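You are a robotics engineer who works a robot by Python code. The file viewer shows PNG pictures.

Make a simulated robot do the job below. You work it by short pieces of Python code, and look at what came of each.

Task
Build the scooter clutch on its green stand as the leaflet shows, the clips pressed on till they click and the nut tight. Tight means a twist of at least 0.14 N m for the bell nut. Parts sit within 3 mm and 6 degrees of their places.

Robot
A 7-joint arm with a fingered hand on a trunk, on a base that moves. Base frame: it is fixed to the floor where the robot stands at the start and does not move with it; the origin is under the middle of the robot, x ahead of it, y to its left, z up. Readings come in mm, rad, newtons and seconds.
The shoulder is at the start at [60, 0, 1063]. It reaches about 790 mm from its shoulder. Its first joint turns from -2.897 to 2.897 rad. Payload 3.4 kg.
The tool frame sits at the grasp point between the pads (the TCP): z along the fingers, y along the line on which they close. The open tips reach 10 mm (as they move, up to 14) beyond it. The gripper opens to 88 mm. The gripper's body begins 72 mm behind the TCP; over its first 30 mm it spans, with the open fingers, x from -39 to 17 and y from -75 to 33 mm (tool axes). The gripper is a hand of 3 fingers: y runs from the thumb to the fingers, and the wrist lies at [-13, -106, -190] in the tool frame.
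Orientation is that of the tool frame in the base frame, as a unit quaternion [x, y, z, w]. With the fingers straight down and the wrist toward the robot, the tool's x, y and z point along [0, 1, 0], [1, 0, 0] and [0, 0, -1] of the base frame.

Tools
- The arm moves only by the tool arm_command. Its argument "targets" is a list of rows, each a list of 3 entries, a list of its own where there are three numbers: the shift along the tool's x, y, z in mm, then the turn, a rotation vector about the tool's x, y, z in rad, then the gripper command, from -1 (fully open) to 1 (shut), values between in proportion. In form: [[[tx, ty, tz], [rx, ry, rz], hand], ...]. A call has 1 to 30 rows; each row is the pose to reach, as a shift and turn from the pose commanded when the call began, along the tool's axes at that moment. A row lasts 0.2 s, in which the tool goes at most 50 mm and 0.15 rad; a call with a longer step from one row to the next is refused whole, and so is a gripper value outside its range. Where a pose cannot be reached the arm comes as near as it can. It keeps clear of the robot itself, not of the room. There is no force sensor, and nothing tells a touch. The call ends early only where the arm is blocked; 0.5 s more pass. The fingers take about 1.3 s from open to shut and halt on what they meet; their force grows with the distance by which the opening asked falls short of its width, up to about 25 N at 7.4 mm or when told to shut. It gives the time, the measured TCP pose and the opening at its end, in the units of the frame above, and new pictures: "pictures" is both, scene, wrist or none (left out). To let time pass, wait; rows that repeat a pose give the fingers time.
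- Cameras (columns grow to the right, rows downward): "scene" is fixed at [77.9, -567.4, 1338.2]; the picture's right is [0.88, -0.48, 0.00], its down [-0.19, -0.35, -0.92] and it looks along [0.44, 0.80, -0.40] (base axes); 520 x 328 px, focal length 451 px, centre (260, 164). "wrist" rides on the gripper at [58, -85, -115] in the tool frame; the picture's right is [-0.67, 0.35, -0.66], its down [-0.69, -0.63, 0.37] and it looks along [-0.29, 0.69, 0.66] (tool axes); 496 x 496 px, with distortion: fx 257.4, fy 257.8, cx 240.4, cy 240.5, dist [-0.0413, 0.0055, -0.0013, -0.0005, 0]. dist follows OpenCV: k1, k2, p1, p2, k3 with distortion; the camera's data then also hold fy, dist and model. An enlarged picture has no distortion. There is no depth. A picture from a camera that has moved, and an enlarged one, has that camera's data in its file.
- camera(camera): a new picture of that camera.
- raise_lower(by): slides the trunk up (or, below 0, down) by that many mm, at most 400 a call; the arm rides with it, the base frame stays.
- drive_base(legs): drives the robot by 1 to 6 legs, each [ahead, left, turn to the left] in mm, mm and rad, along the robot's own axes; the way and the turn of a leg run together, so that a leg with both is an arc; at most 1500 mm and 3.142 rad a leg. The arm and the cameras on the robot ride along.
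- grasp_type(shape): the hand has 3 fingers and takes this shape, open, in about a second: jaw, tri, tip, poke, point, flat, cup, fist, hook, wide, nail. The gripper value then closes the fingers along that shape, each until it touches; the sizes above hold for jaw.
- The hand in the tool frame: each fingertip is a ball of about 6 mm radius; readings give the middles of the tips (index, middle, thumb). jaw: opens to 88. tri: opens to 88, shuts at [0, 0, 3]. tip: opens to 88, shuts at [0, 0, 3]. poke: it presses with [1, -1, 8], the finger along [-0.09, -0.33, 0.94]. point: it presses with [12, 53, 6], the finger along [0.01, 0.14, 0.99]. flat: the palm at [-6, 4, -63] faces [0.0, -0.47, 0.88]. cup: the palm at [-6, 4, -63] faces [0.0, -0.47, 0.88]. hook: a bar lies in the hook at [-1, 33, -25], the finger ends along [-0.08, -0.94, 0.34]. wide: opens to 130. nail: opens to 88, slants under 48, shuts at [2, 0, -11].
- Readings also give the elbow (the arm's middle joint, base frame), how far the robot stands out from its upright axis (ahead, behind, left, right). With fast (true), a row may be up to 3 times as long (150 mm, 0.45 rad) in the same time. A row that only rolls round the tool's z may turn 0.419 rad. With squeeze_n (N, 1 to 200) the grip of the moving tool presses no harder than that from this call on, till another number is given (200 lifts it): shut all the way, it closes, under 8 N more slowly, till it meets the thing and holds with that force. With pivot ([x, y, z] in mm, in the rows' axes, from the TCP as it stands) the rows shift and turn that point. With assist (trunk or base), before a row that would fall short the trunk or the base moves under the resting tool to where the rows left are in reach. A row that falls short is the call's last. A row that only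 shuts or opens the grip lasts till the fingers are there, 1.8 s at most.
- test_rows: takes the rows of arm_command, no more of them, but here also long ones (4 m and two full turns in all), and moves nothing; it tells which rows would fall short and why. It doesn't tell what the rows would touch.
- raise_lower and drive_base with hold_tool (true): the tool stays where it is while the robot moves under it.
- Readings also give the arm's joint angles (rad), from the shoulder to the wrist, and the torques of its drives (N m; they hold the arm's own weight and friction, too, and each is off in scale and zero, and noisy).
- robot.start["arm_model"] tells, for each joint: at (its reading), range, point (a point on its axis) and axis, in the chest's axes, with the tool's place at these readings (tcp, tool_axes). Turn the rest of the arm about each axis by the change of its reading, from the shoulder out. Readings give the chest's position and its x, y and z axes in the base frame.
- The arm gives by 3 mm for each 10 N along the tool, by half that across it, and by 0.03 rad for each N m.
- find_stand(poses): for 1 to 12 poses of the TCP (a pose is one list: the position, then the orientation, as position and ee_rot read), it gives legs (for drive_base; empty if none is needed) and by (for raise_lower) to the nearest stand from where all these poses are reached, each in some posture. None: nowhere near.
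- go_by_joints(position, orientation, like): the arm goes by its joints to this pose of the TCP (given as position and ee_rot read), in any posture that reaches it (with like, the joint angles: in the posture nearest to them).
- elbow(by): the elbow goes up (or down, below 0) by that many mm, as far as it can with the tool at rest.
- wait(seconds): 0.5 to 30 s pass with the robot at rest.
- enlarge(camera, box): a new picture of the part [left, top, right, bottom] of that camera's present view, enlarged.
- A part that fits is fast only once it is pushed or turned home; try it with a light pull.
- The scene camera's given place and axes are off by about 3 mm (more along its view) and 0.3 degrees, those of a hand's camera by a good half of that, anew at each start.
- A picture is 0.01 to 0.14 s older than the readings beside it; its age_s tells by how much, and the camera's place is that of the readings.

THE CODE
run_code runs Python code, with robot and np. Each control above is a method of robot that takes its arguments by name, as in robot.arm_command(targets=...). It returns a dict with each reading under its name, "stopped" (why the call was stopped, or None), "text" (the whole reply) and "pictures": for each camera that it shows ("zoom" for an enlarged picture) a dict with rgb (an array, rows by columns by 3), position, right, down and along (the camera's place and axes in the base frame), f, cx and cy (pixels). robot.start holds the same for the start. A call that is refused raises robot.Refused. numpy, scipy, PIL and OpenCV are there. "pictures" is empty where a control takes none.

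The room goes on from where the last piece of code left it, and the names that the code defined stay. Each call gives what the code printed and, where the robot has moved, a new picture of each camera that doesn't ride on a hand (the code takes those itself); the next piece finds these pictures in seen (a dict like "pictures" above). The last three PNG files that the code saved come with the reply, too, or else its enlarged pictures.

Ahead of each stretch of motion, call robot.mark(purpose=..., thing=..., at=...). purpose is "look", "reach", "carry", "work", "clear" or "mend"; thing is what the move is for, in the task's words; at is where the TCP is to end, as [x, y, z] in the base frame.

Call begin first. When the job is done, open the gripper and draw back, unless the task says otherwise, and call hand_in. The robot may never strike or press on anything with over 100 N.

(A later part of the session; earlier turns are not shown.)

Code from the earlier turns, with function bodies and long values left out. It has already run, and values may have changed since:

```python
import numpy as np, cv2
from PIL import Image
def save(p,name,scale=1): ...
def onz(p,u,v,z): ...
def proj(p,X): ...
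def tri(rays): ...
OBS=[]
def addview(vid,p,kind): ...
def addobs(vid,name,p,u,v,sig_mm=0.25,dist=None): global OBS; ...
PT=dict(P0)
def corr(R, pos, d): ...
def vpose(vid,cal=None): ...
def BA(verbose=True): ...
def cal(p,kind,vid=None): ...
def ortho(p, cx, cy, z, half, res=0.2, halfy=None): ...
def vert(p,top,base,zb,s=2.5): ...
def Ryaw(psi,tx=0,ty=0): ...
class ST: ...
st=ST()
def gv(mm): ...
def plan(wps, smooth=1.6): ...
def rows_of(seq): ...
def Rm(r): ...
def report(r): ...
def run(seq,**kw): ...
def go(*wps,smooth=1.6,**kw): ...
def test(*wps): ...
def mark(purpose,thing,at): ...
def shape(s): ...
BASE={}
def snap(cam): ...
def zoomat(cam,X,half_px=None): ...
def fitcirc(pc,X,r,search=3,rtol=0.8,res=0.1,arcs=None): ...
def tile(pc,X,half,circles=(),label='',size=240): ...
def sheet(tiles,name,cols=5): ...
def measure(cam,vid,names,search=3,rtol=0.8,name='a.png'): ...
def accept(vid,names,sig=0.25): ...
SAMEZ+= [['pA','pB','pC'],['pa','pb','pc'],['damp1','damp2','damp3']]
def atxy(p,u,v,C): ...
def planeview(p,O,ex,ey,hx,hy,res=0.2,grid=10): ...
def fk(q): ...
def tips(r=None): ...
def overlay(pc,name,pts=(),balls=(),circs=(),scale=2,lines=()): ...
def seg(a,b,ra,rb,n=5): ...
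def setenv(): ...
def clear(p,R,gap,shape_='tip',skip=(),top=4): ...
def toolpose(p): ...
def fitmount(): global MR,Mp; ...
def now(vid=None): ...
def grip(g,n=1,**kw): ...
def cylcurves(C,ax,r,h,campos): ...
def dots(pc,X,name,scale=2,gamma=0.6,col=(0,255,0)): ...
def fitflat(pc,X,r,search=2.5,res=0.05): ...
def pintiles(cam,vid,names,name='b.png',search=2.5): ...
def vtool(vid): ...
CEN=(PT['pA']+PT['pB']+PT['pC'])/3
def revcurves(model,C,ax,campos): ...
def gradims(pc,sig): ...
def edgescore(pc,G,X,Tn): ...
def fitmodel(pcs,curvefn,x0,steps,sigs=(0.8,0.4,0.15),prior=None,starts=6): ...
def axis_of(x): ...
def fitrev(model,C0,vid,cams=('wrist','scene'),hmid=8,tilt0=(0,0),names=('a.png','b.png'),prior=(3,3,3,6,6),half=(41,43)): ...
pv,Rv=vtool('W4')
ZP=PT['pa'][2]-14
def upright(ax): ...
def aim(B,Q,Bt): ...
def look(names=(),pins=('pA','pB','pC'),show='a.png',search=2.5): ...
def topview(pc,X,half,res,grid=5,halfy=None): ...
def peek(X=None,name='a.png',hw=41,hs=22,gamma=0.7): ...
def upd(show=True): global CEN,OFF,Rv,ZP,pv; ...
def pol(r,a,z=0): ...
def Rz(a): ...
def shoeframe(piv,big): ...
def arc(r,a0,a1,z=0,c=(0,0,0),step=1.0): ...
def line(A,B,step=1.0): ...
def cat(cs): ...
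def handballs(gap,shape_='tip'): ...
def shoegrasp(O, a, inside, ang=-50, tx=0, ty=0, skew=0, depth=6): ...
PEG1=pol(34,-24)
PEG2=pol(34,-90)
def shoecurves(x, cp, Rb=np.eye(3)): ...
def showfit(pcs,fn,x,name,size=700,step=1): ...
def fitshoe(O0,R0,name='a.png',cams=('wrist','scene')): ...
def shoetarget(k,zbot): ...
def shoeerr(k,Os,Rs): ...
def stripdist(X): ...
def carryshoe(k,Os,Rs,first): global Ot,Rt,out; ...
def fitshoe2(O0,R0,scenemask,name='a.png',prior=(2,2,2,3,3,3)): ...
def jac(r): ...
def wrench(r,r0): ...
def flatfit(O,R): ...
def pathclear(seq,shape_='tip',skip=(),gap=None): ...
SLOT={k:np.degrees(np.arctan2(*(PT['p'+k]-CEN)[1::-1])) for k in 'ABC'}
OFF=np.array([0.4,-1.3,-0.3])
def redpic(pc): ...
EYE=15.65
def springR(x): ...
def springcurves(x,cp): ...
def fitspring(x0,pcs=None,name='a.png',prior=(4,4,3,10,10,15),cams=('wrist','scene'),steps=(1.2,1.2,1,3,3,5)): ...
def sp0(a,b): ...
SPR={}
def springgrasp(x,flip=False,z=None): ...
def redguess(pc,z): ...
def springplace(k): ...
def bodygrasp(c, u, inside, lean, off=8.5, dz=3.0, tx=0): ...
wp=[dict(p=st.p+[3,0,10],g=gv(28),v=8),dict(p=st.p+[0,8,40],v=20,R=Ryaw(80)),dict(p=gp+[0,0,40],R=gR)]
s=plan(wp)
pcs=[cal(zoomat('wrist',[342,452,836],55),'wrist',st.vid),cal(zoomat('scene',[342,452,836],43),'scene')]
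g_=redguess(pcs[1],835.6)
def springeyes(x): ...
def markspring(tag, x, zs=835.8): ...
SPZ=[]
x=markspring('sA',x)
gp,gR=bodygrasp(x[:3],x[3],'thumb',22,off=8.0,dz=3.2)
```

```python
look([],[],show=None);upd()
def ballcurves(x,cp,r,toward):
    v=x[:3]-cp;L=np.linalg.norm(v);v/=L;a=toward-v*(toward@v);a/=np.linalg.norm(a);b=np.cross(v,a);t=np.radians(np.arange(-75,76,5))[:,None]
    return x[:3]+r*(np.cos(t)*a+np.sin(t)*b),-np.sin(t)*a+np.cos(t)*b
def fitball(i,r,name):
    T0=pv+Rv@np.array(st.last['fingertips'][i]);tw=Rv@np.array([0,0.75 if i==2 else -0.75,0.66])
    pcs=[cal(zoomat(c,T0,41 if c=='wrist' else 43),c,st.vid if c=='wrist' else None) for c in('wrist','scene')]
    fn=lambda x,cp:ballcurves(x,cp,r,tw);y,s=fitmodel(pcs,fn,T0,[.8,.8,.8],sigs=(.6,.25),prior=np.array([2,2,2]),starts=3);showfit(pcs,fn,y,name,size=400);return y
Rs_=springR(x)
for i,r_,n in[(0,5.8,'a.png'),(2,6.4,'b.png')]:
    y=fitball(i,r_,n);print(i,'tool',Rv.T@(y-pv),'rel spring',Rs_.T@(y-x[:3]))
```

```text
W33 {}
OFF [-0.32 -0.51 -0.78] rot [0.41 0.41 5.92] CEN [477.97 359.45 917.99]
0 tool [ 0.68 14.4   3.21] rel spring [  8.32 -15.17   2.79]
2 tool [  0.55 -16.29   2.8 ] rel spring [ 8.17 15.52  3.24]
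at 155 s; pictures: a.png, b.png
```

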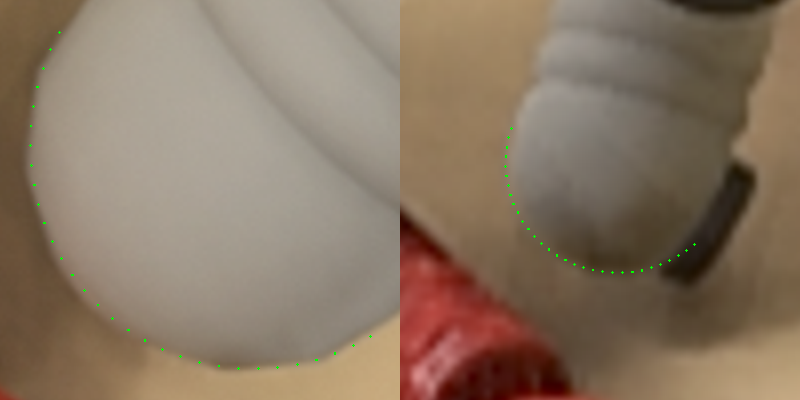

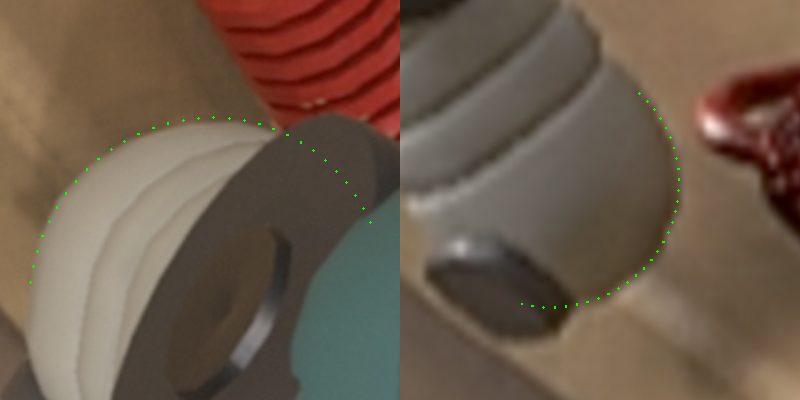

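```python
r=grip(1,squeeze_n=3)
peek(x[:3],'b.png',50,22)
```

```text
t 156.9 pos [340.8, 453.7, 843.2] err [ 0.06 -1.37  0.54] rot err mrad [-0.53 -0.3   4.3 ] gap 2.6 stopped None
  tips [[1.7, 8.8, 4.4], [-7.4, -2.9, -43.0], [0.3, -9.2, 3.0]] q [-1.693, 1.283, -0.93, 1.045, 0.166, 1.068, 0.974] tq [0.22, -12.61, -3.6, -2.88, -0.21, 0.0, 0.07]
at 157 s; pictures: scene, b.png
```

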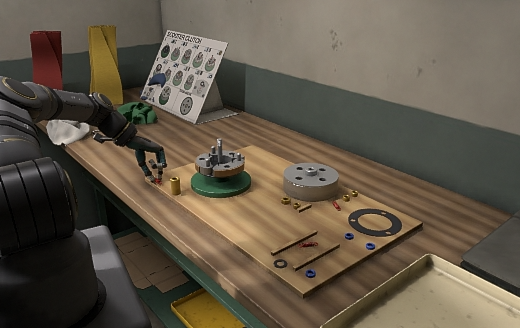

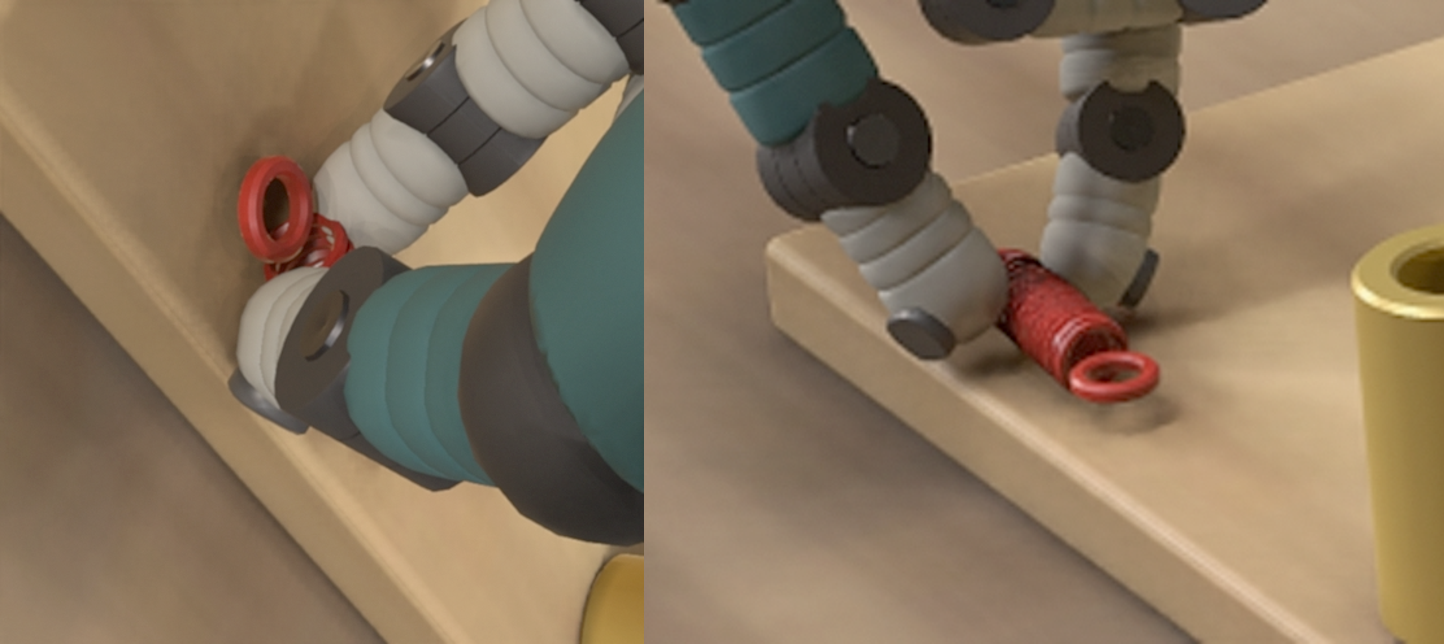

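```python
c_,a_=springplace('B');mark('carry','spring',c_+[0,0,5])
r=go(dict(p=st.p+[0,0,8],v=5),dict(p=st.p+[1,0,20],v=9))
look([],[],show=None);upd()
x=fitspring(x+[1,0,19,0,0,0]);peek(x[:3],'b.png',50,22)
```

```text
t 158.5 pos [340.6, 454.4, 862.1] err [-1.14 -0.67 -0.56] rot err mrad [-0.53 -0.3   4.3 ] gap 0.2 stopped None
  tips [[0.5, 5.7, 4.0], [-6.5, -3.7, -42.1], [0.2, -5.0, 3.2]] q [-1.695, 1.244, -0.939, 1.051, 0.154, 1.093, 0.955] tq [0.11, -12.97, -4.08, -3.31, -0.41, -0.01, 0.08]
W34 {}
OFF [-0.66 -0.8  -0.23] rot [1.07 1.38 6.47] CEN [477.97 359.45 917.99]
spring [340.67 437.13 845.35  80.16  19.92  47.1 ] score 0.065
at 158 s; pictures: scene, a.png, b.png
```

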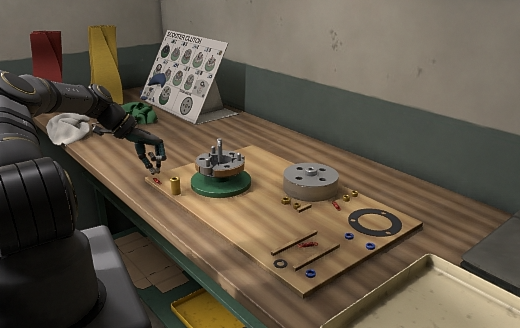

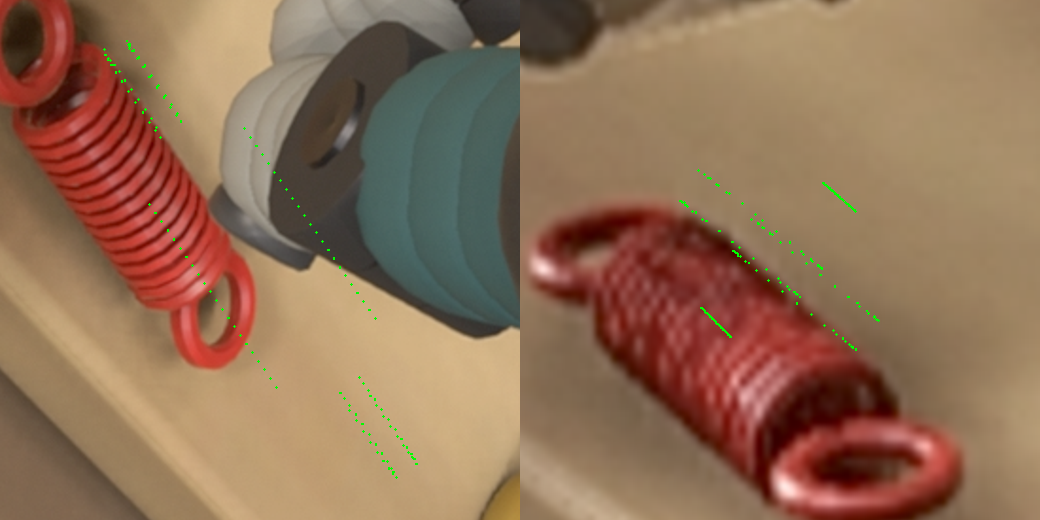

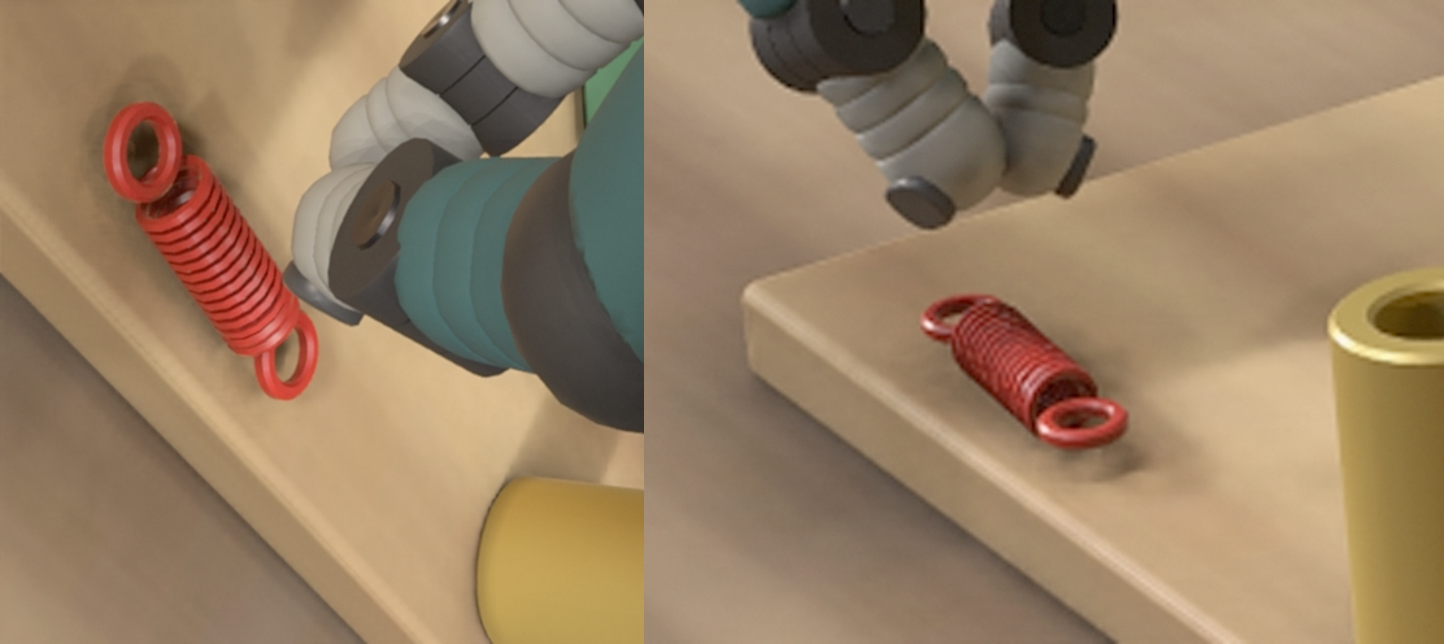

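```python
pcs=[cal(zoomat('wrist',SPR['A'][:3],55),'wrist',st.vid),cal(zoomat('scene',SPR['A'][:3],43),'scene')]
x=fitspring(SPR['A'],pcs,prior=(4,4,.5,15,2,5),steps=(2,2,.5,6,1,3),name='c.png');SPR['A']=x.copy()
def neckgrasp(c,u,lean=10,off=13.0,dz=4.0):
    # u: azimuth from the centre to the pinched end; the coil lies on the tool's +x side
    R=Ryaw(u+90,0,lean);return c+pol(off,u,dz)-R@np.array([0.6,0,-11]),R
gp,gR=neckgrasp(x[:3],x[3]+180);print(gp,clear(gp,gR,20,'nail'))
mark('mend','spring',gp)
shape('nail')
r=go(dict(p=gp-OFF+[0,0,28],R=gR,g=gv(21),n=6),dict(p=gp-OFF+[0,0,9],v=7))
look(['sleeve'],[],show=None);upd()
peek(x[:3]+[0,-8,4],'b.png',55,22)
```

```text
spring [340.57 444.99 836.07  96.29   0.19   0.03] score 0.382
[341.85 433.38 829.13] [(27.1, 'palm', 'sleeve'), (28.4, 'middle', 'sleeve'), (40.8, 'middle', 'green'), (49.1, 'index', 'sleeve')]
t 159.4 pos [340.6, 454.3, 861.9] err [-1.14 -0.77 -0.76] rot err mrad [0.78 1.15 4.05] gap 78.6 stopped None
  tips [[-0.8, 43.9, 3.5], [-7.7, -3.6, -40.2], [-0.6, -47.5, 1.8]] q [-1.695, 1.246, -0.939, 1.051, 0.154, 1.093, 0.955] tq [0.1, -13.2, -4.13, -3.18, -0.39, -0.01, 0.06]
t 162.3 pos [341.1, 432.6, 837.9] err [-1.41 -1.58 -0.47] rot err mrad [-1.49 -1.12 -0.6 ] gap 23.2 stopped None
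  tips [[2.3, 15.6, -11.5], [-7.7, -3.6, -40.2], [2.1, -20.2, -12.1]] q [-1.792, 0.923, -0.85, 1.759, 0.384, 0.264, 0.927] tq [0.17, -9.96, -3.87, -3.53, -0.06, -0.32, 0.06]
W35 {'sleeve': [1.2, -1.1]}
OFF [-0.17 -1.13  0.07] rot [-1.22 -1.69 -0.11] CEN [477.97 359.45 917.99]
at 162 s; pictures: scene, c.png, b.png
```

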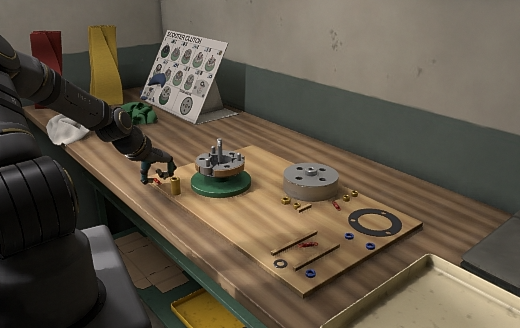

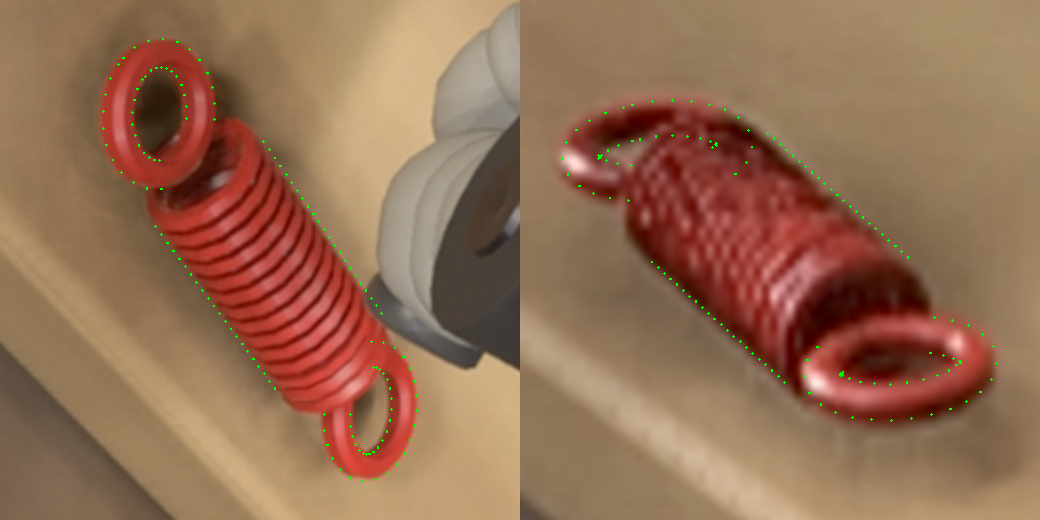

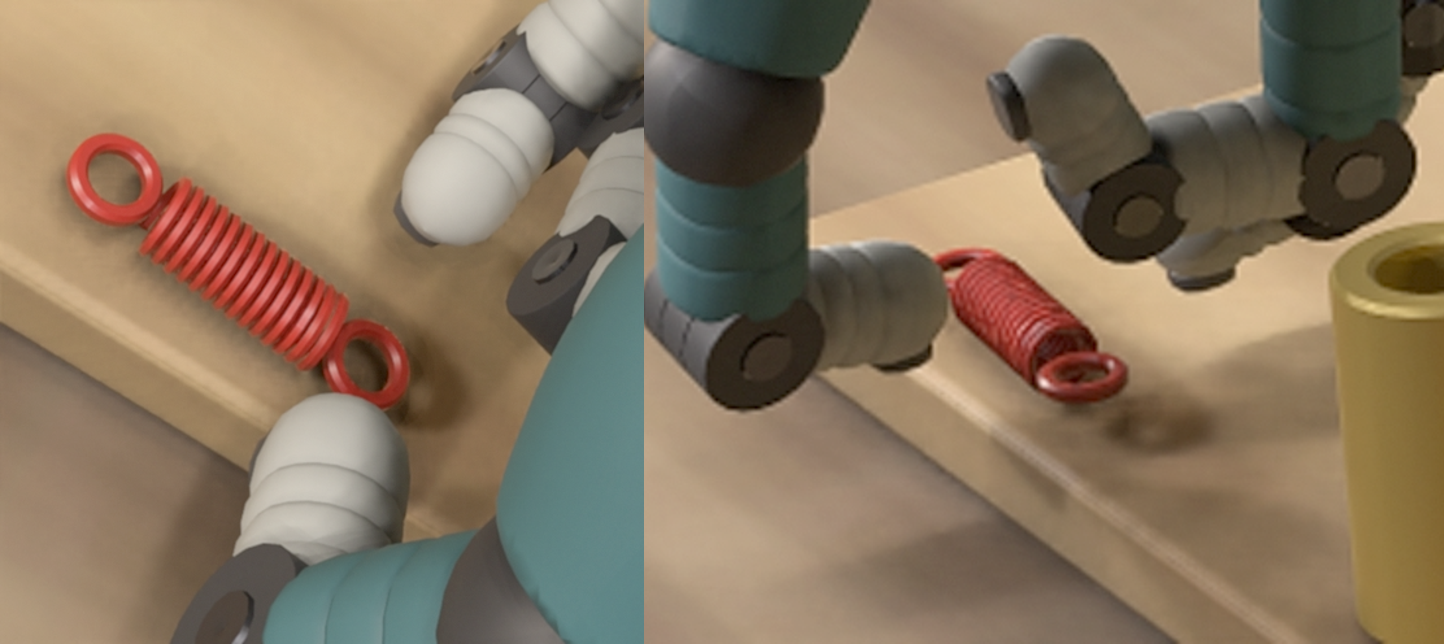

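```python
x=markspring('sA2',x,835.85);print(x)
def fitball(i,r,name,nail=True):
    T0=pv+Rv@np.array(st.last['fingertips'][i]);tw=Rv@np.array([0,0.95 if i==2 else -0.95,0.1 if nail else 0.66])
    pcs=[cal(zoomat(c,T0,41 if c=='wrist' else 43),c,st.vid if c=='wrist' else None) for c in('wrist','scene')]
    fn=lambda x,cp:ballcurves(x,cp,r,tw);y,s=fitmodel(pcs,fn,T0,[.8,.8,.8],sigs=(.6,.25),prior=np.array([1.5,1.5,1.5]),starts=3);showfit(pcs,fn,y,name,size=400);return y
Rs_=springR(x)
for i,r_,n in[(0,5.8,'a.png'),(2,6.4,'b.png')]:
    y=fitball(i,r_,n);print(i,'tool',Rv.T@(y-pv),'rel spring',Rs_.T@(y-x[:3]))
planeview(cal(zoomat('scene',pv,43),'scene'),pv+Rv@[2,0,-25],Rv[:,1],Rv[:,2],55,32,0.09,5).save('c.png')
```

```text
wrist [341.47 445.42  96.47] 0.43
scene [340.69 445.57  95.42] 0.33
OFF [-0.58 -1.11 -0.24] rot [-1.14 -1.49 -0.2 ] CEN [477.99 359.44 917.98]
[340.74 445.5  835.9   95.9    0.     0.  ]
0 tool [  3.46  13.42 -12.81] rel spring [-11.2  -13.3   15.46]
2 tool [  1.61 -19.85 -11.48] rel spring [-13.01  19.96  13.78]
at 162 s; pictures: a.png, b.png, c.png
```

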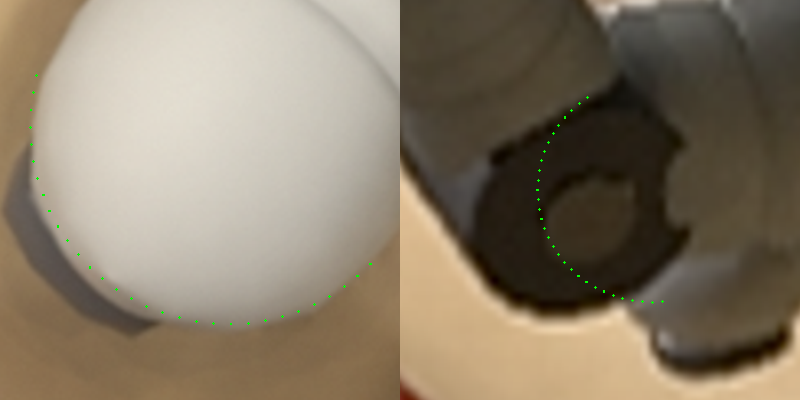

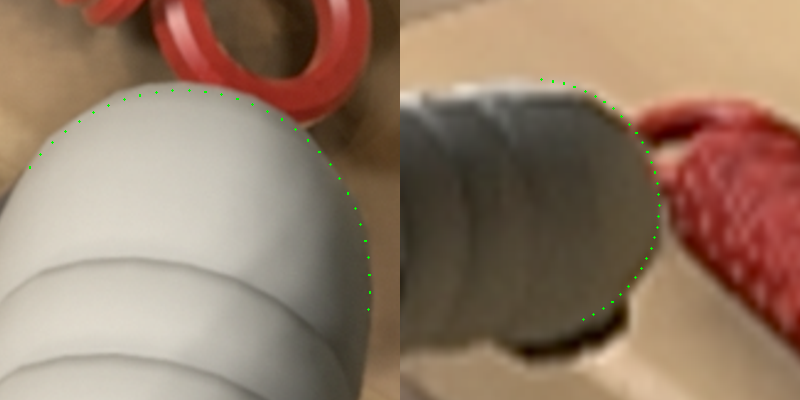

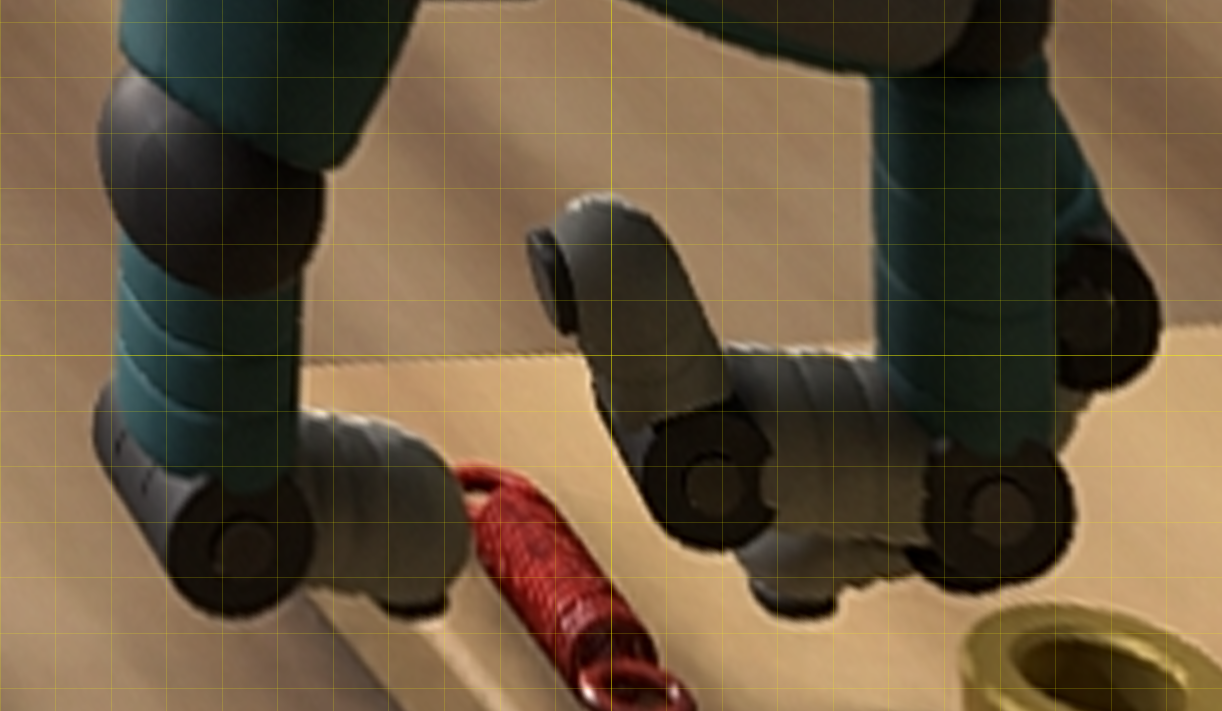

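```python
def neckgrasp(c,u,lean=10,off=13.0,dz=4.0):
    R=Ryaw(u+90,0,lean);return c+pol(off,u,dz)-R@np.array([2.0,-1,-11.4]),R
gp,gR=neckgrasp(x[:3],x[3]+180);print(gp-OFF-st.p)
r=go(dict(p=gp-OFF+[0,0,4],R=gR,v=5),dict(p=gp-OFF,v=4),smooth=1)
peek(x[:3]+[0,-8,4],'a.png',55,22)
r=grip(1,squeeze_n=5)
peek(x[:3]+[0,-8,4],'b.png',55,22)
```

```text
[ 1.14 -0.39 -9.8 ]
t 163.6 pos [343.8, 433.2, 827.2] err [ 0.15 -0.59 -1.37] rot err mrad [-2.72 -4.67 -2.53] gap 21.6 stopped None
  tips [[1.6, 15.4, -9.5], [-7.7, -3.6, -40.2], [2.1, -17.3, -12.1]] q [-1.782, 0.953, -0.84, 1.751, 0.394, 0.25, 0.939] tq [0.09, -10.17, -3.74, -2.91, -0.05, -0.43, 0.04]
t 165.0 pos [343.7, 433.0, 827.4] err [ 0.05 -0.79 -1.17] rot err mrad [-2.72 -4.67 -2.53] gap 4.2 stopped None
  tips [[2.8, 4.8, -10.9], [-7.0, -2.7, -42.5], [2.2, -11.7, -12.0]] q [-1.784, 0.951, -0.84, 1.752, 0.394, 0.25, 0.939] tq [-0.36, -10.57, -3.99, -2.78, -0.07, -0.33, 0.04]
at 165 s; pictures: scene, a.png, b.png
```

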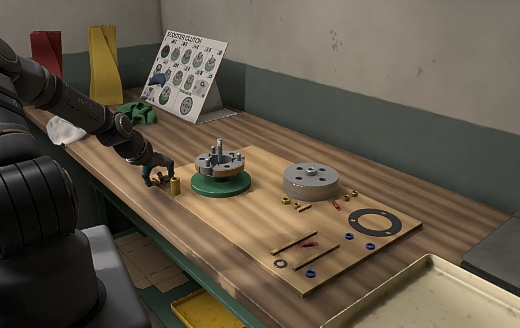

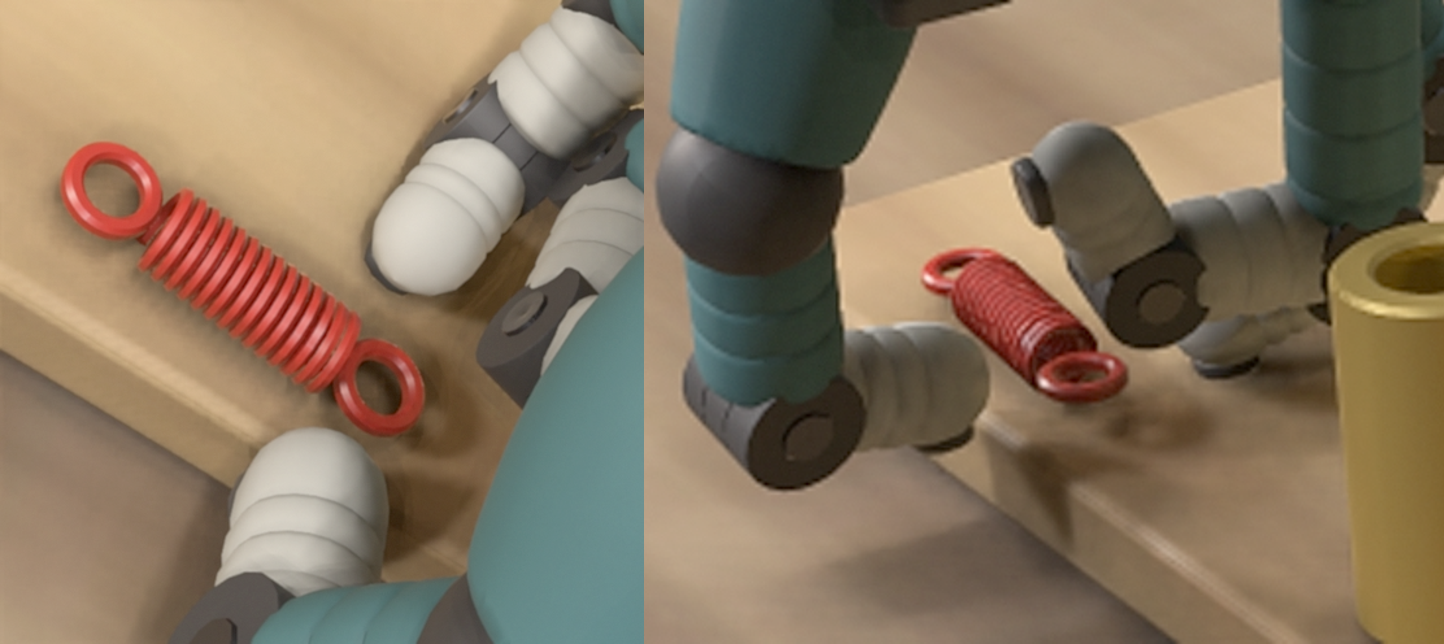

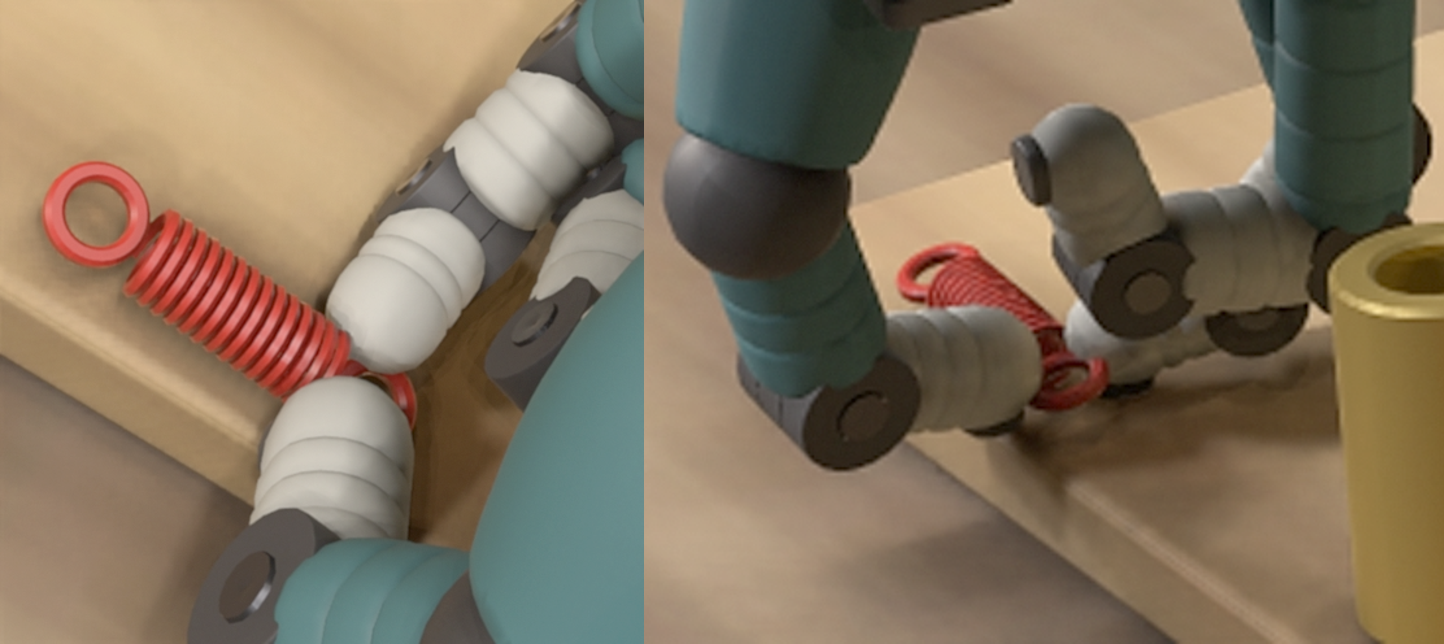

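```python
r=go(dict(p=st.p+[0,0,16],v=7))
look([],[],show=None);upd()
peek(x[:3]+[0,-8,14],'b.png',55,22)
```

```text
t 166.2 pos [342.5, 433.2, 843.6] err [-1.15 -0.59 -0.97] rot err mrad [-2.72 -4.67 -2.53] gap 2.9 stopped None
  tips [[2.8, 4.8, -10.9], [-7.6, -1.6, -47.9], [2.2, -11.7, -12.0]] q [-1.801, 0.918, -0.866, 1.758, 0.379, 0.279, 0.934] tq [-0.21, -10.69, -4.18, -3.03, -0.1, -0.32, 0.04]
W36 {}
OFF [-0.34 -1.8  -0.85] rot [-0.98 -1.57 -0.89] CEN [477.99 359.44 917.98]
at 166 s; pictures: scene, b.png
```

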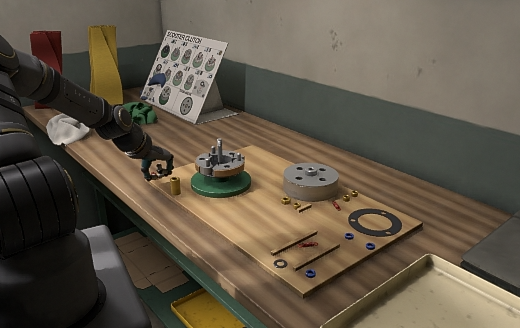

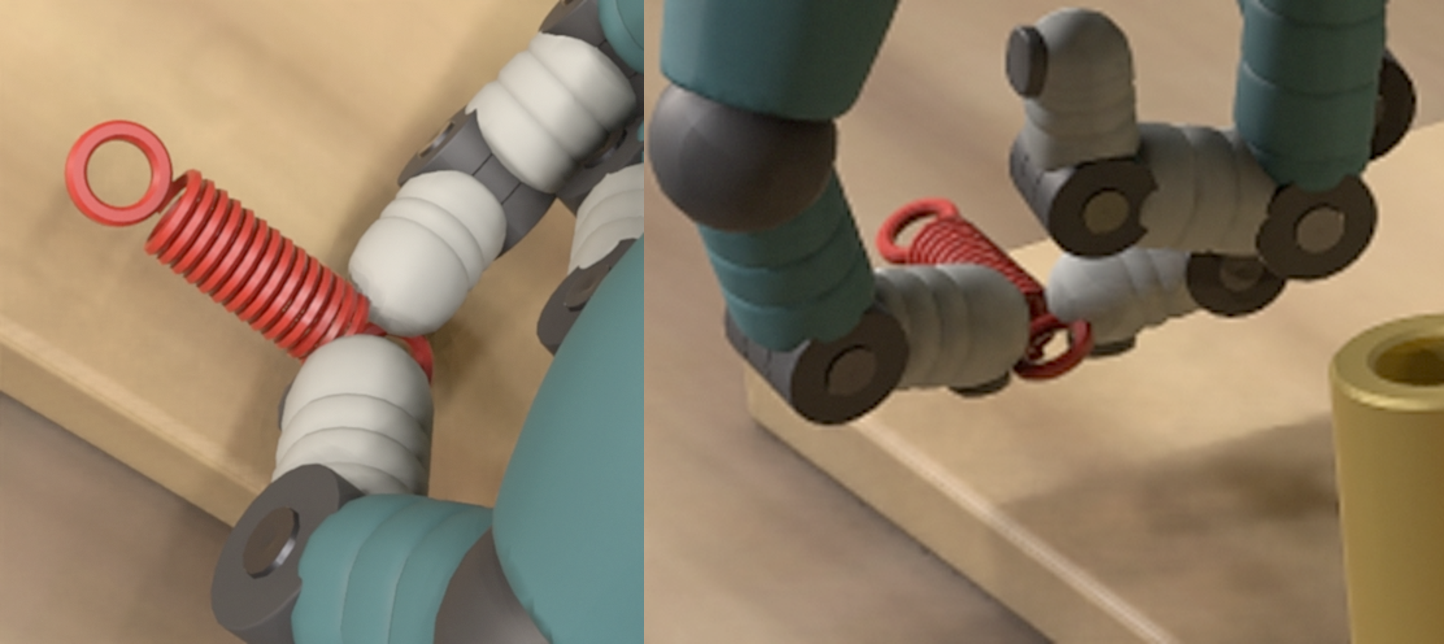

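```python
pcs=[cal(zoomat(c,x[:3]+[0,0,16],55 if c=='wrist' else 43),c,st.vid if c=='wrist' else None) for c in('wrist','scene')]
best=[]
for pit in(-10,0):
    for ro in(-30,30):
        y,s=fitmodel([redpic(p) for p in pcs],springcurves,x+[-2,0,16,0,pit,ro],[1.2,1.2,1,3,4,8],sigs=(1.2,0.5,0.2),prior=np.array([4,4,4,10,15,25]),starts=3);best.append((s,y));print(round(s,3),y)
y=max(best,key=lambda b:b[0])[1];showfit(pcs,springcurves,y,'a.png',size=640,step=2)
Rs_=springR(y);print('in tool: centre',Rv.T@(y[:3]-pv),'axes',Rv.T@Rs_)
print('tips in spring frame',(pv+np.array(st.last['fingertips'])@Rv.T-y[:3])@Rs_)
```

```text
0.332 [337.7  445.3  852.2   99.91  -4.28 -29.86]
0.32 [337.74 445.31 852.18 100.07  -4.27 -28.65]
0.332 [337.71 445.34 852.18  99.82  -4.25 -30.  ]
0.32 [337.73 445.29 852.17 100.02  -4.34 -30.27]
in tool: centre [15.1  -4.19 -5.94] axes [[ 0.99 -0.11  0.05]
 [-0.07 -0.87 -0.49]
 [ 0.1   0.49 -0.87]]
tips in spring frame [[-13.32  -8.88  -0.77]
 [-26.85 -20.17  33.98]
 [-12.89   4.97   8.29]]
at 166 s; pictures: a.png
```

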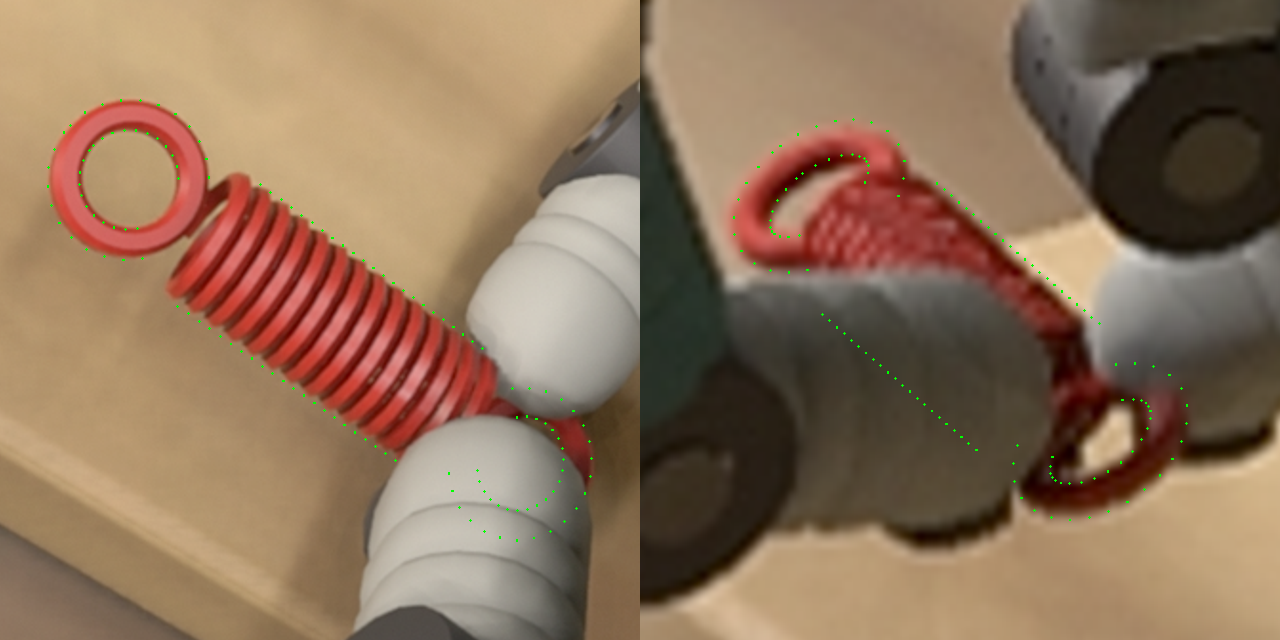

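```python
_hb=handballs
def handballs(gap,shape_='tip'):
    if shape_!='nail': return _hb(gap,shape_)
    B=_hb(gap,'tip');h=gap/2+6;t=-h-2.5;i=h-2.5
    B['thumb']=seg((0,-28,-75),(0,-33,-58),13,13,3)+[(np.array([1,-35-0.15*(h-9),-41.]),10.3)]+seg((1,-34-0.3*(h-9),-34),(2,t-17,-14),8.4,8,5)+seg((-0.5,t-17,-12.5),(4.5,t-17,-12.5),6.5,6.5,2)+seg((2,t-17,-12.5),(2,t,-12),6.8,6.4)
    B['index']=seg((9,25,-62),(5,i+27,-26),6.7,6.7)+seg((5,i+27,-26),(3.3,i+14,-11.5),6.9,6.7,4)+seg((3.3,i+14,-11.5),(2.5,i,-11),6.5,5.9,4)
    B['middle']=seg((-13,25,-62),(-11.5,23,-24),7,7)+seg((-11.5,23,-24),(-9,-1,-24.6),7.3,7)+seg((-9,-1,-24.6),(-7.5,-3,-42),7,6.3,3)
    return B
HOLD=(Rv.T@(y[:3]-pv),Rv.T@Rs_)
def springtool(c,yaw,pitch,roll):
    Rs=springR([0,0,0,yaw,pitch,roll]);R=Rs@HOLD[1].T;return c-R@HOLD[0],R
c,a=springplace('B')
for roll in(-20,-15,-10):
  for pitch in(-8,-4,0):
    p,R=springtool(c+[0,0,2],a+90,pitch,roll);X=np.array([b[0] for b in handballs(4.5,'nail')['index']])@R.T+p
    print(roll,pitch,clear(p,R,4.5,'nail',skip=('plate',),top=3),clear(p,R,13,'nail',skip=('plate',),top=2),'index bottom over shoe %.1f'%(X[:,2].min()-6.5-ZP-18))
```

```text
-20 -8 [(0.5, 'index', 'pB'), (0.5, 'thumb', 'shaft'), (13.7, 'thumb', 'pB')] [(-1.5, 'thumb', 'shaft'), (0.9, 'index', 'pB')] index bottom over shoe -1.5
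-20 -4 [(0.0, 'thumb', 'shaft'), (0.5, 'index', 'pB'), (13.6, 'thumb', 'pB')] [(-2.1, 'thumb', 'shaft'), (0.9, 'index', 'pB')] index bottom over shoe -0.5
-20 0 [(-0.5, 'thumb', 'shaft'), (0.4, 'index', 'pB'), (13.4, 'middle', 'pB')] [(-2.7, 'thumb', 'shaft'), (0.9, 'index', 'pB')] index bottom over shoe 0.5
-15 -8 [(0.3, 'index', 'pB'), (1.3, 'thumb', 'shaft'), (13.3, 'thumb', 'pB')] [(-0.9, 'thumb', 'shaft'), (0.6, 'index', 'pB')] index bottom over shoe -3.5
-15 -4 [(0.4, 'index', 'pB'), (0.7, 'thumb', 'shaft'), (13.1, 'thumb', 'pB')] [(-1.6, 'thumb', 'shaft'), (0.8, 'index', 'pB')] index bottom over shoe -2.6
-15 0 [(0.1, 'thumb', 'shaft'), (0.4, 'index', 'pB'), (12.9, 'thumb', 'pB')] [(-2.4, 'thumb', 'shaft'), (0.9, 'index', 'pB')] index bottom over shoe -1.6
-10 -8 [(0.1, 'index', 'pB'), (2.1, 'thumb', 'shaft'), (12.8, 'thumb', 'pB')] [(-0.1, 'thumb', 'shaft'), (0.4, 'index', 'pB')] index bottom over shoe -5.5
-10 -4 [(0.3, 'index', 'pB'), (1.5, 'thumb', 'shaft'), (12.6, 'thumb', 'pB')] [(-1.0, 'thumb', 'shaft'), (0.6, 'index', 'pB')] index bottom over shoe -4.6
-10 0 [(0.4, 'index', 'pB'), (0.8, 'thumb', 'shaft'), (12.4, 'thumb', 'pB')] [(-1.8, 'thumb', 'shaft'), (0.8, 'index', 'pB')] index bottom over shoe -3.6
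at 166 s; pictures: none, as the robot has not moved
```

```python
c,a=springplace('B');u=pol(1,a+90)
p1,R1=springtool(c+[0,0,10.5]-3*u,a+90,-2,-20);print(clear(p1,R1,4.5,'nail'))
OFF=np.array([-0.2,-1.5,-0.5])
wp=[dict(p=st.p+[0,0,50],v=22),dict(p=[420,400,975],v=35,R=Ryaw(-5,0,10)),dict(p=p1-OFF+[-12,4,62],R=R1,v=30),dict(p=p1-OFF+[0,0,38]-3*u,v=20),dict(p=p1-OFF+[0,0,12]-1*u,v=14),dict(p=p1-OFF,v=7)]
s=plan(wp);print(pathclear(s,'nail',gap=4.5));test(*wp)
assert pathclear(s,'nail',gap=4.5)[0][0]>1.5
mark('carry','spring',p1-[0,0,8])
r=run(s)
look([],['pA','pB','pC','pc','pb'],show='b.png');save(BASE['wrist'],'c.png',2)
peek(c+[0,0,8],'a.png',65,25)
```

```text
[(2.3, 'thumb', 'shaft'), (3.4, 'index', 'pB'), (15.0, 'thumb', 'pB'), (18.4, 'middle', 'pB')]
[(2.3, 'thumb', 'shaft', 16), (2.4, 'thumb', 'shaft', 15), (2.9, 'thumb', 'shaft', 14)]
every row is in reach
fingertips at the last pose, as now bent (base frame): [[504.0, 326.0, 916.0], [495.0, 315.0, 952.0], [491.0, 334.0, 920.0]]
t 169.9 pos [497.4, 329.4, 905.6] err [-0.03 -0.39 -0.81] rot err mrad [-0.56 -0.95  0.36] gap 1.2 stopped None
  tips [[4.0, 4.2, -10.3], [-7.6, -1.6, -47.9], [2.6, -9.7, -12.2]] q [-1.347, 1.011, -0.995, 1.323, 0.454, 0.901, 1.143] tq [0.28, -11.9, -3.97, -3.83, -0.11, -0.19, 0.01]
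W37 {'pA': [0.1, 0.2], 'pB': [-0.4, 0.4], 'pC': [-0.2, 0.0], 'pc': [-0.0, 0.2], 'pb': [-0.3, 0.1]}
at 170 s; pictures: scene, b.png, c.png, a.png
```

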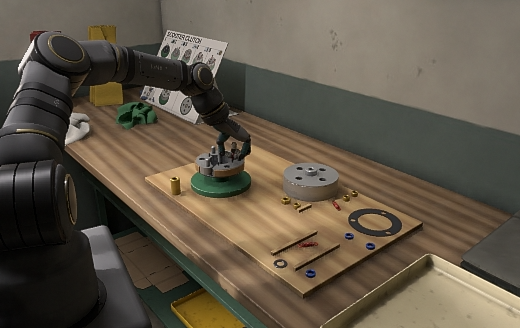

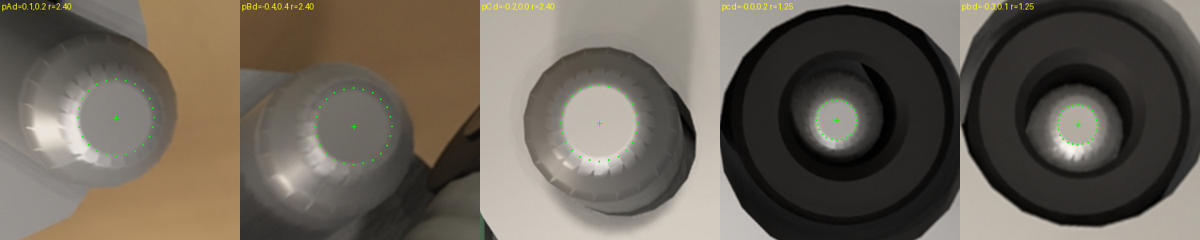

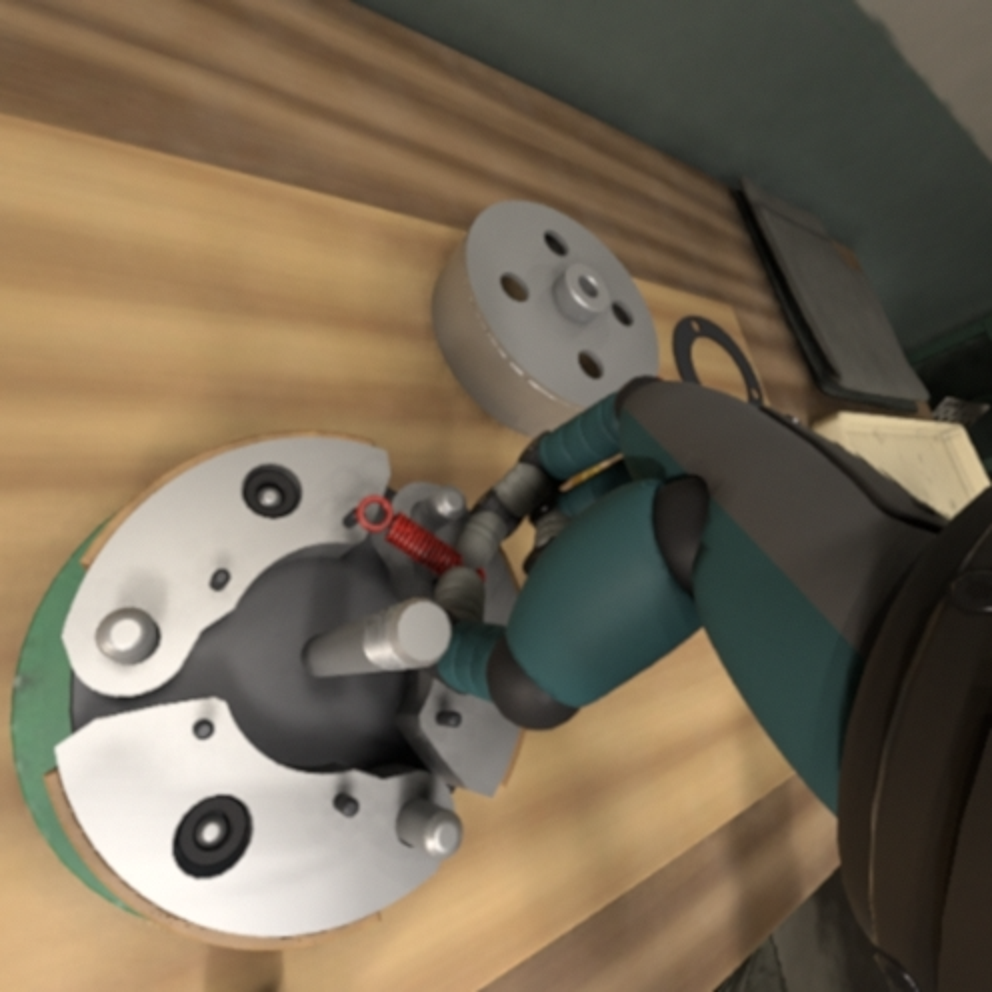

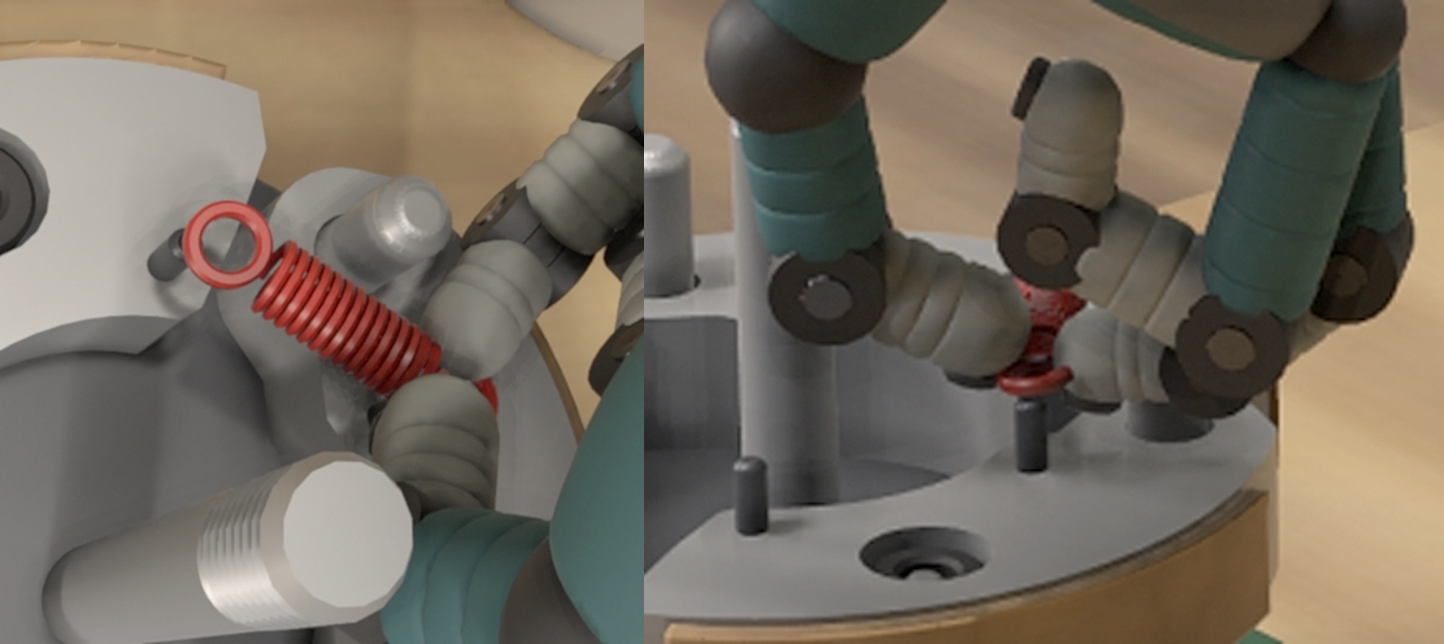

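```python
accept(st.vid,['pA','pB','pC','pc','pb'],0.1);BA(False);upd()
ZS=ZP+18
PEGM=[('s',1.95,0.5,7.8),('c',1.95,0,'near'),('c',1.95,8,'far')]
PEG={}
def pegnom(k,i): return np.r_[CEN[:2],ZS]+Rz(SLOT[k])@(PEG1 if i==1 else PEG2)
def fitpeg(k,i,cams):
    P=PEG.get((k,i),pegnom(k,i));pcs=[cal(zoomat(c,P+[0,0,4],41 if c=='wrist' else 43),c,st.vid if c=='wrist' else None) for c in cams]
    fn=lambda x,cp:revcurves(PEGM,np.r_[x,ZS],[0,0,1],cp);x,s=fitmodel(pcs,fn,P[:2],[.7,.7],sigs=(.5,.2),prior=np.array([1.,1.]),starts=3)
    showfit(pcs,fn,x,'tmp.png',size=300);PEG[k,i]=np.r_[x,ZS];d=Rz(SLOT[k]).T@(PEG[k,i]-pegnom(k,i));print(k,i,PEG[k,i],'off nominal',d[:2],'%.2f'%s)
    im=Image.new('RGB',(600,300));im.paste(Image.open('tmp.png'),(0,0));return im
T=[fitpeg('C',1,['wrist']),fitpeg('C',2,['wrist']),fitpeg('A',1,['wrist','scene']),fitpeg('A',2,['wrist','scene']),fitpeg('B',1,['scene']),fitpeg('B',2,['wrist','scene'])]
sheet(T,'b.png',2)
Rg=Rv@HOLD[1];y=np.r_[pv+Rv@HOLD[0],a+90,-2,-20];y=fitspring(y,prior=(3,3,3,8,10,15))
E=springeyes(y);print('far eye - p2',E[0]-PEG['C',2],'near eye - p1',E[1]-PEG['B',1],'peg spacing',np.linalg.norm(PEG['C',2]-PEG['B',1]))
```

```text
OFF [ 0.28 -1.8  -0.98] rot [0.1  0.01 1.59] CEN [477.98 359.44 917.99]
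C 1 [493.5  389.53 899.26] off nominal [-0.24 -0.2 ] 0.50
C 2 [512.72 358.22 899.26] off nominal [ 0.5  -0.76] 0.35
A 1 [443.48 357.15 899.26] off nominal [0.7  0.16] 0.28
A 2 [461.59 389.08 899.26] off nominal [1.09 0.15] 0.47
B 1 [496.81 331.47 899.26] off nominal [-0.06  0.57] 0.39
B 2 [460.28 330.54 899.26] off nominal [0.84 0.13] 0.43
spring [504.14 341.07 911.7   58.82   3.98  -3.65] score 0.211
far eye - p2 [-0.49 -3.8  11.36] near eye - p1 [-0.74 -3.76 13.53] peg spacing 31.131163495492842
at 170 s; pictures: tmp.png, b.png, a.png
```

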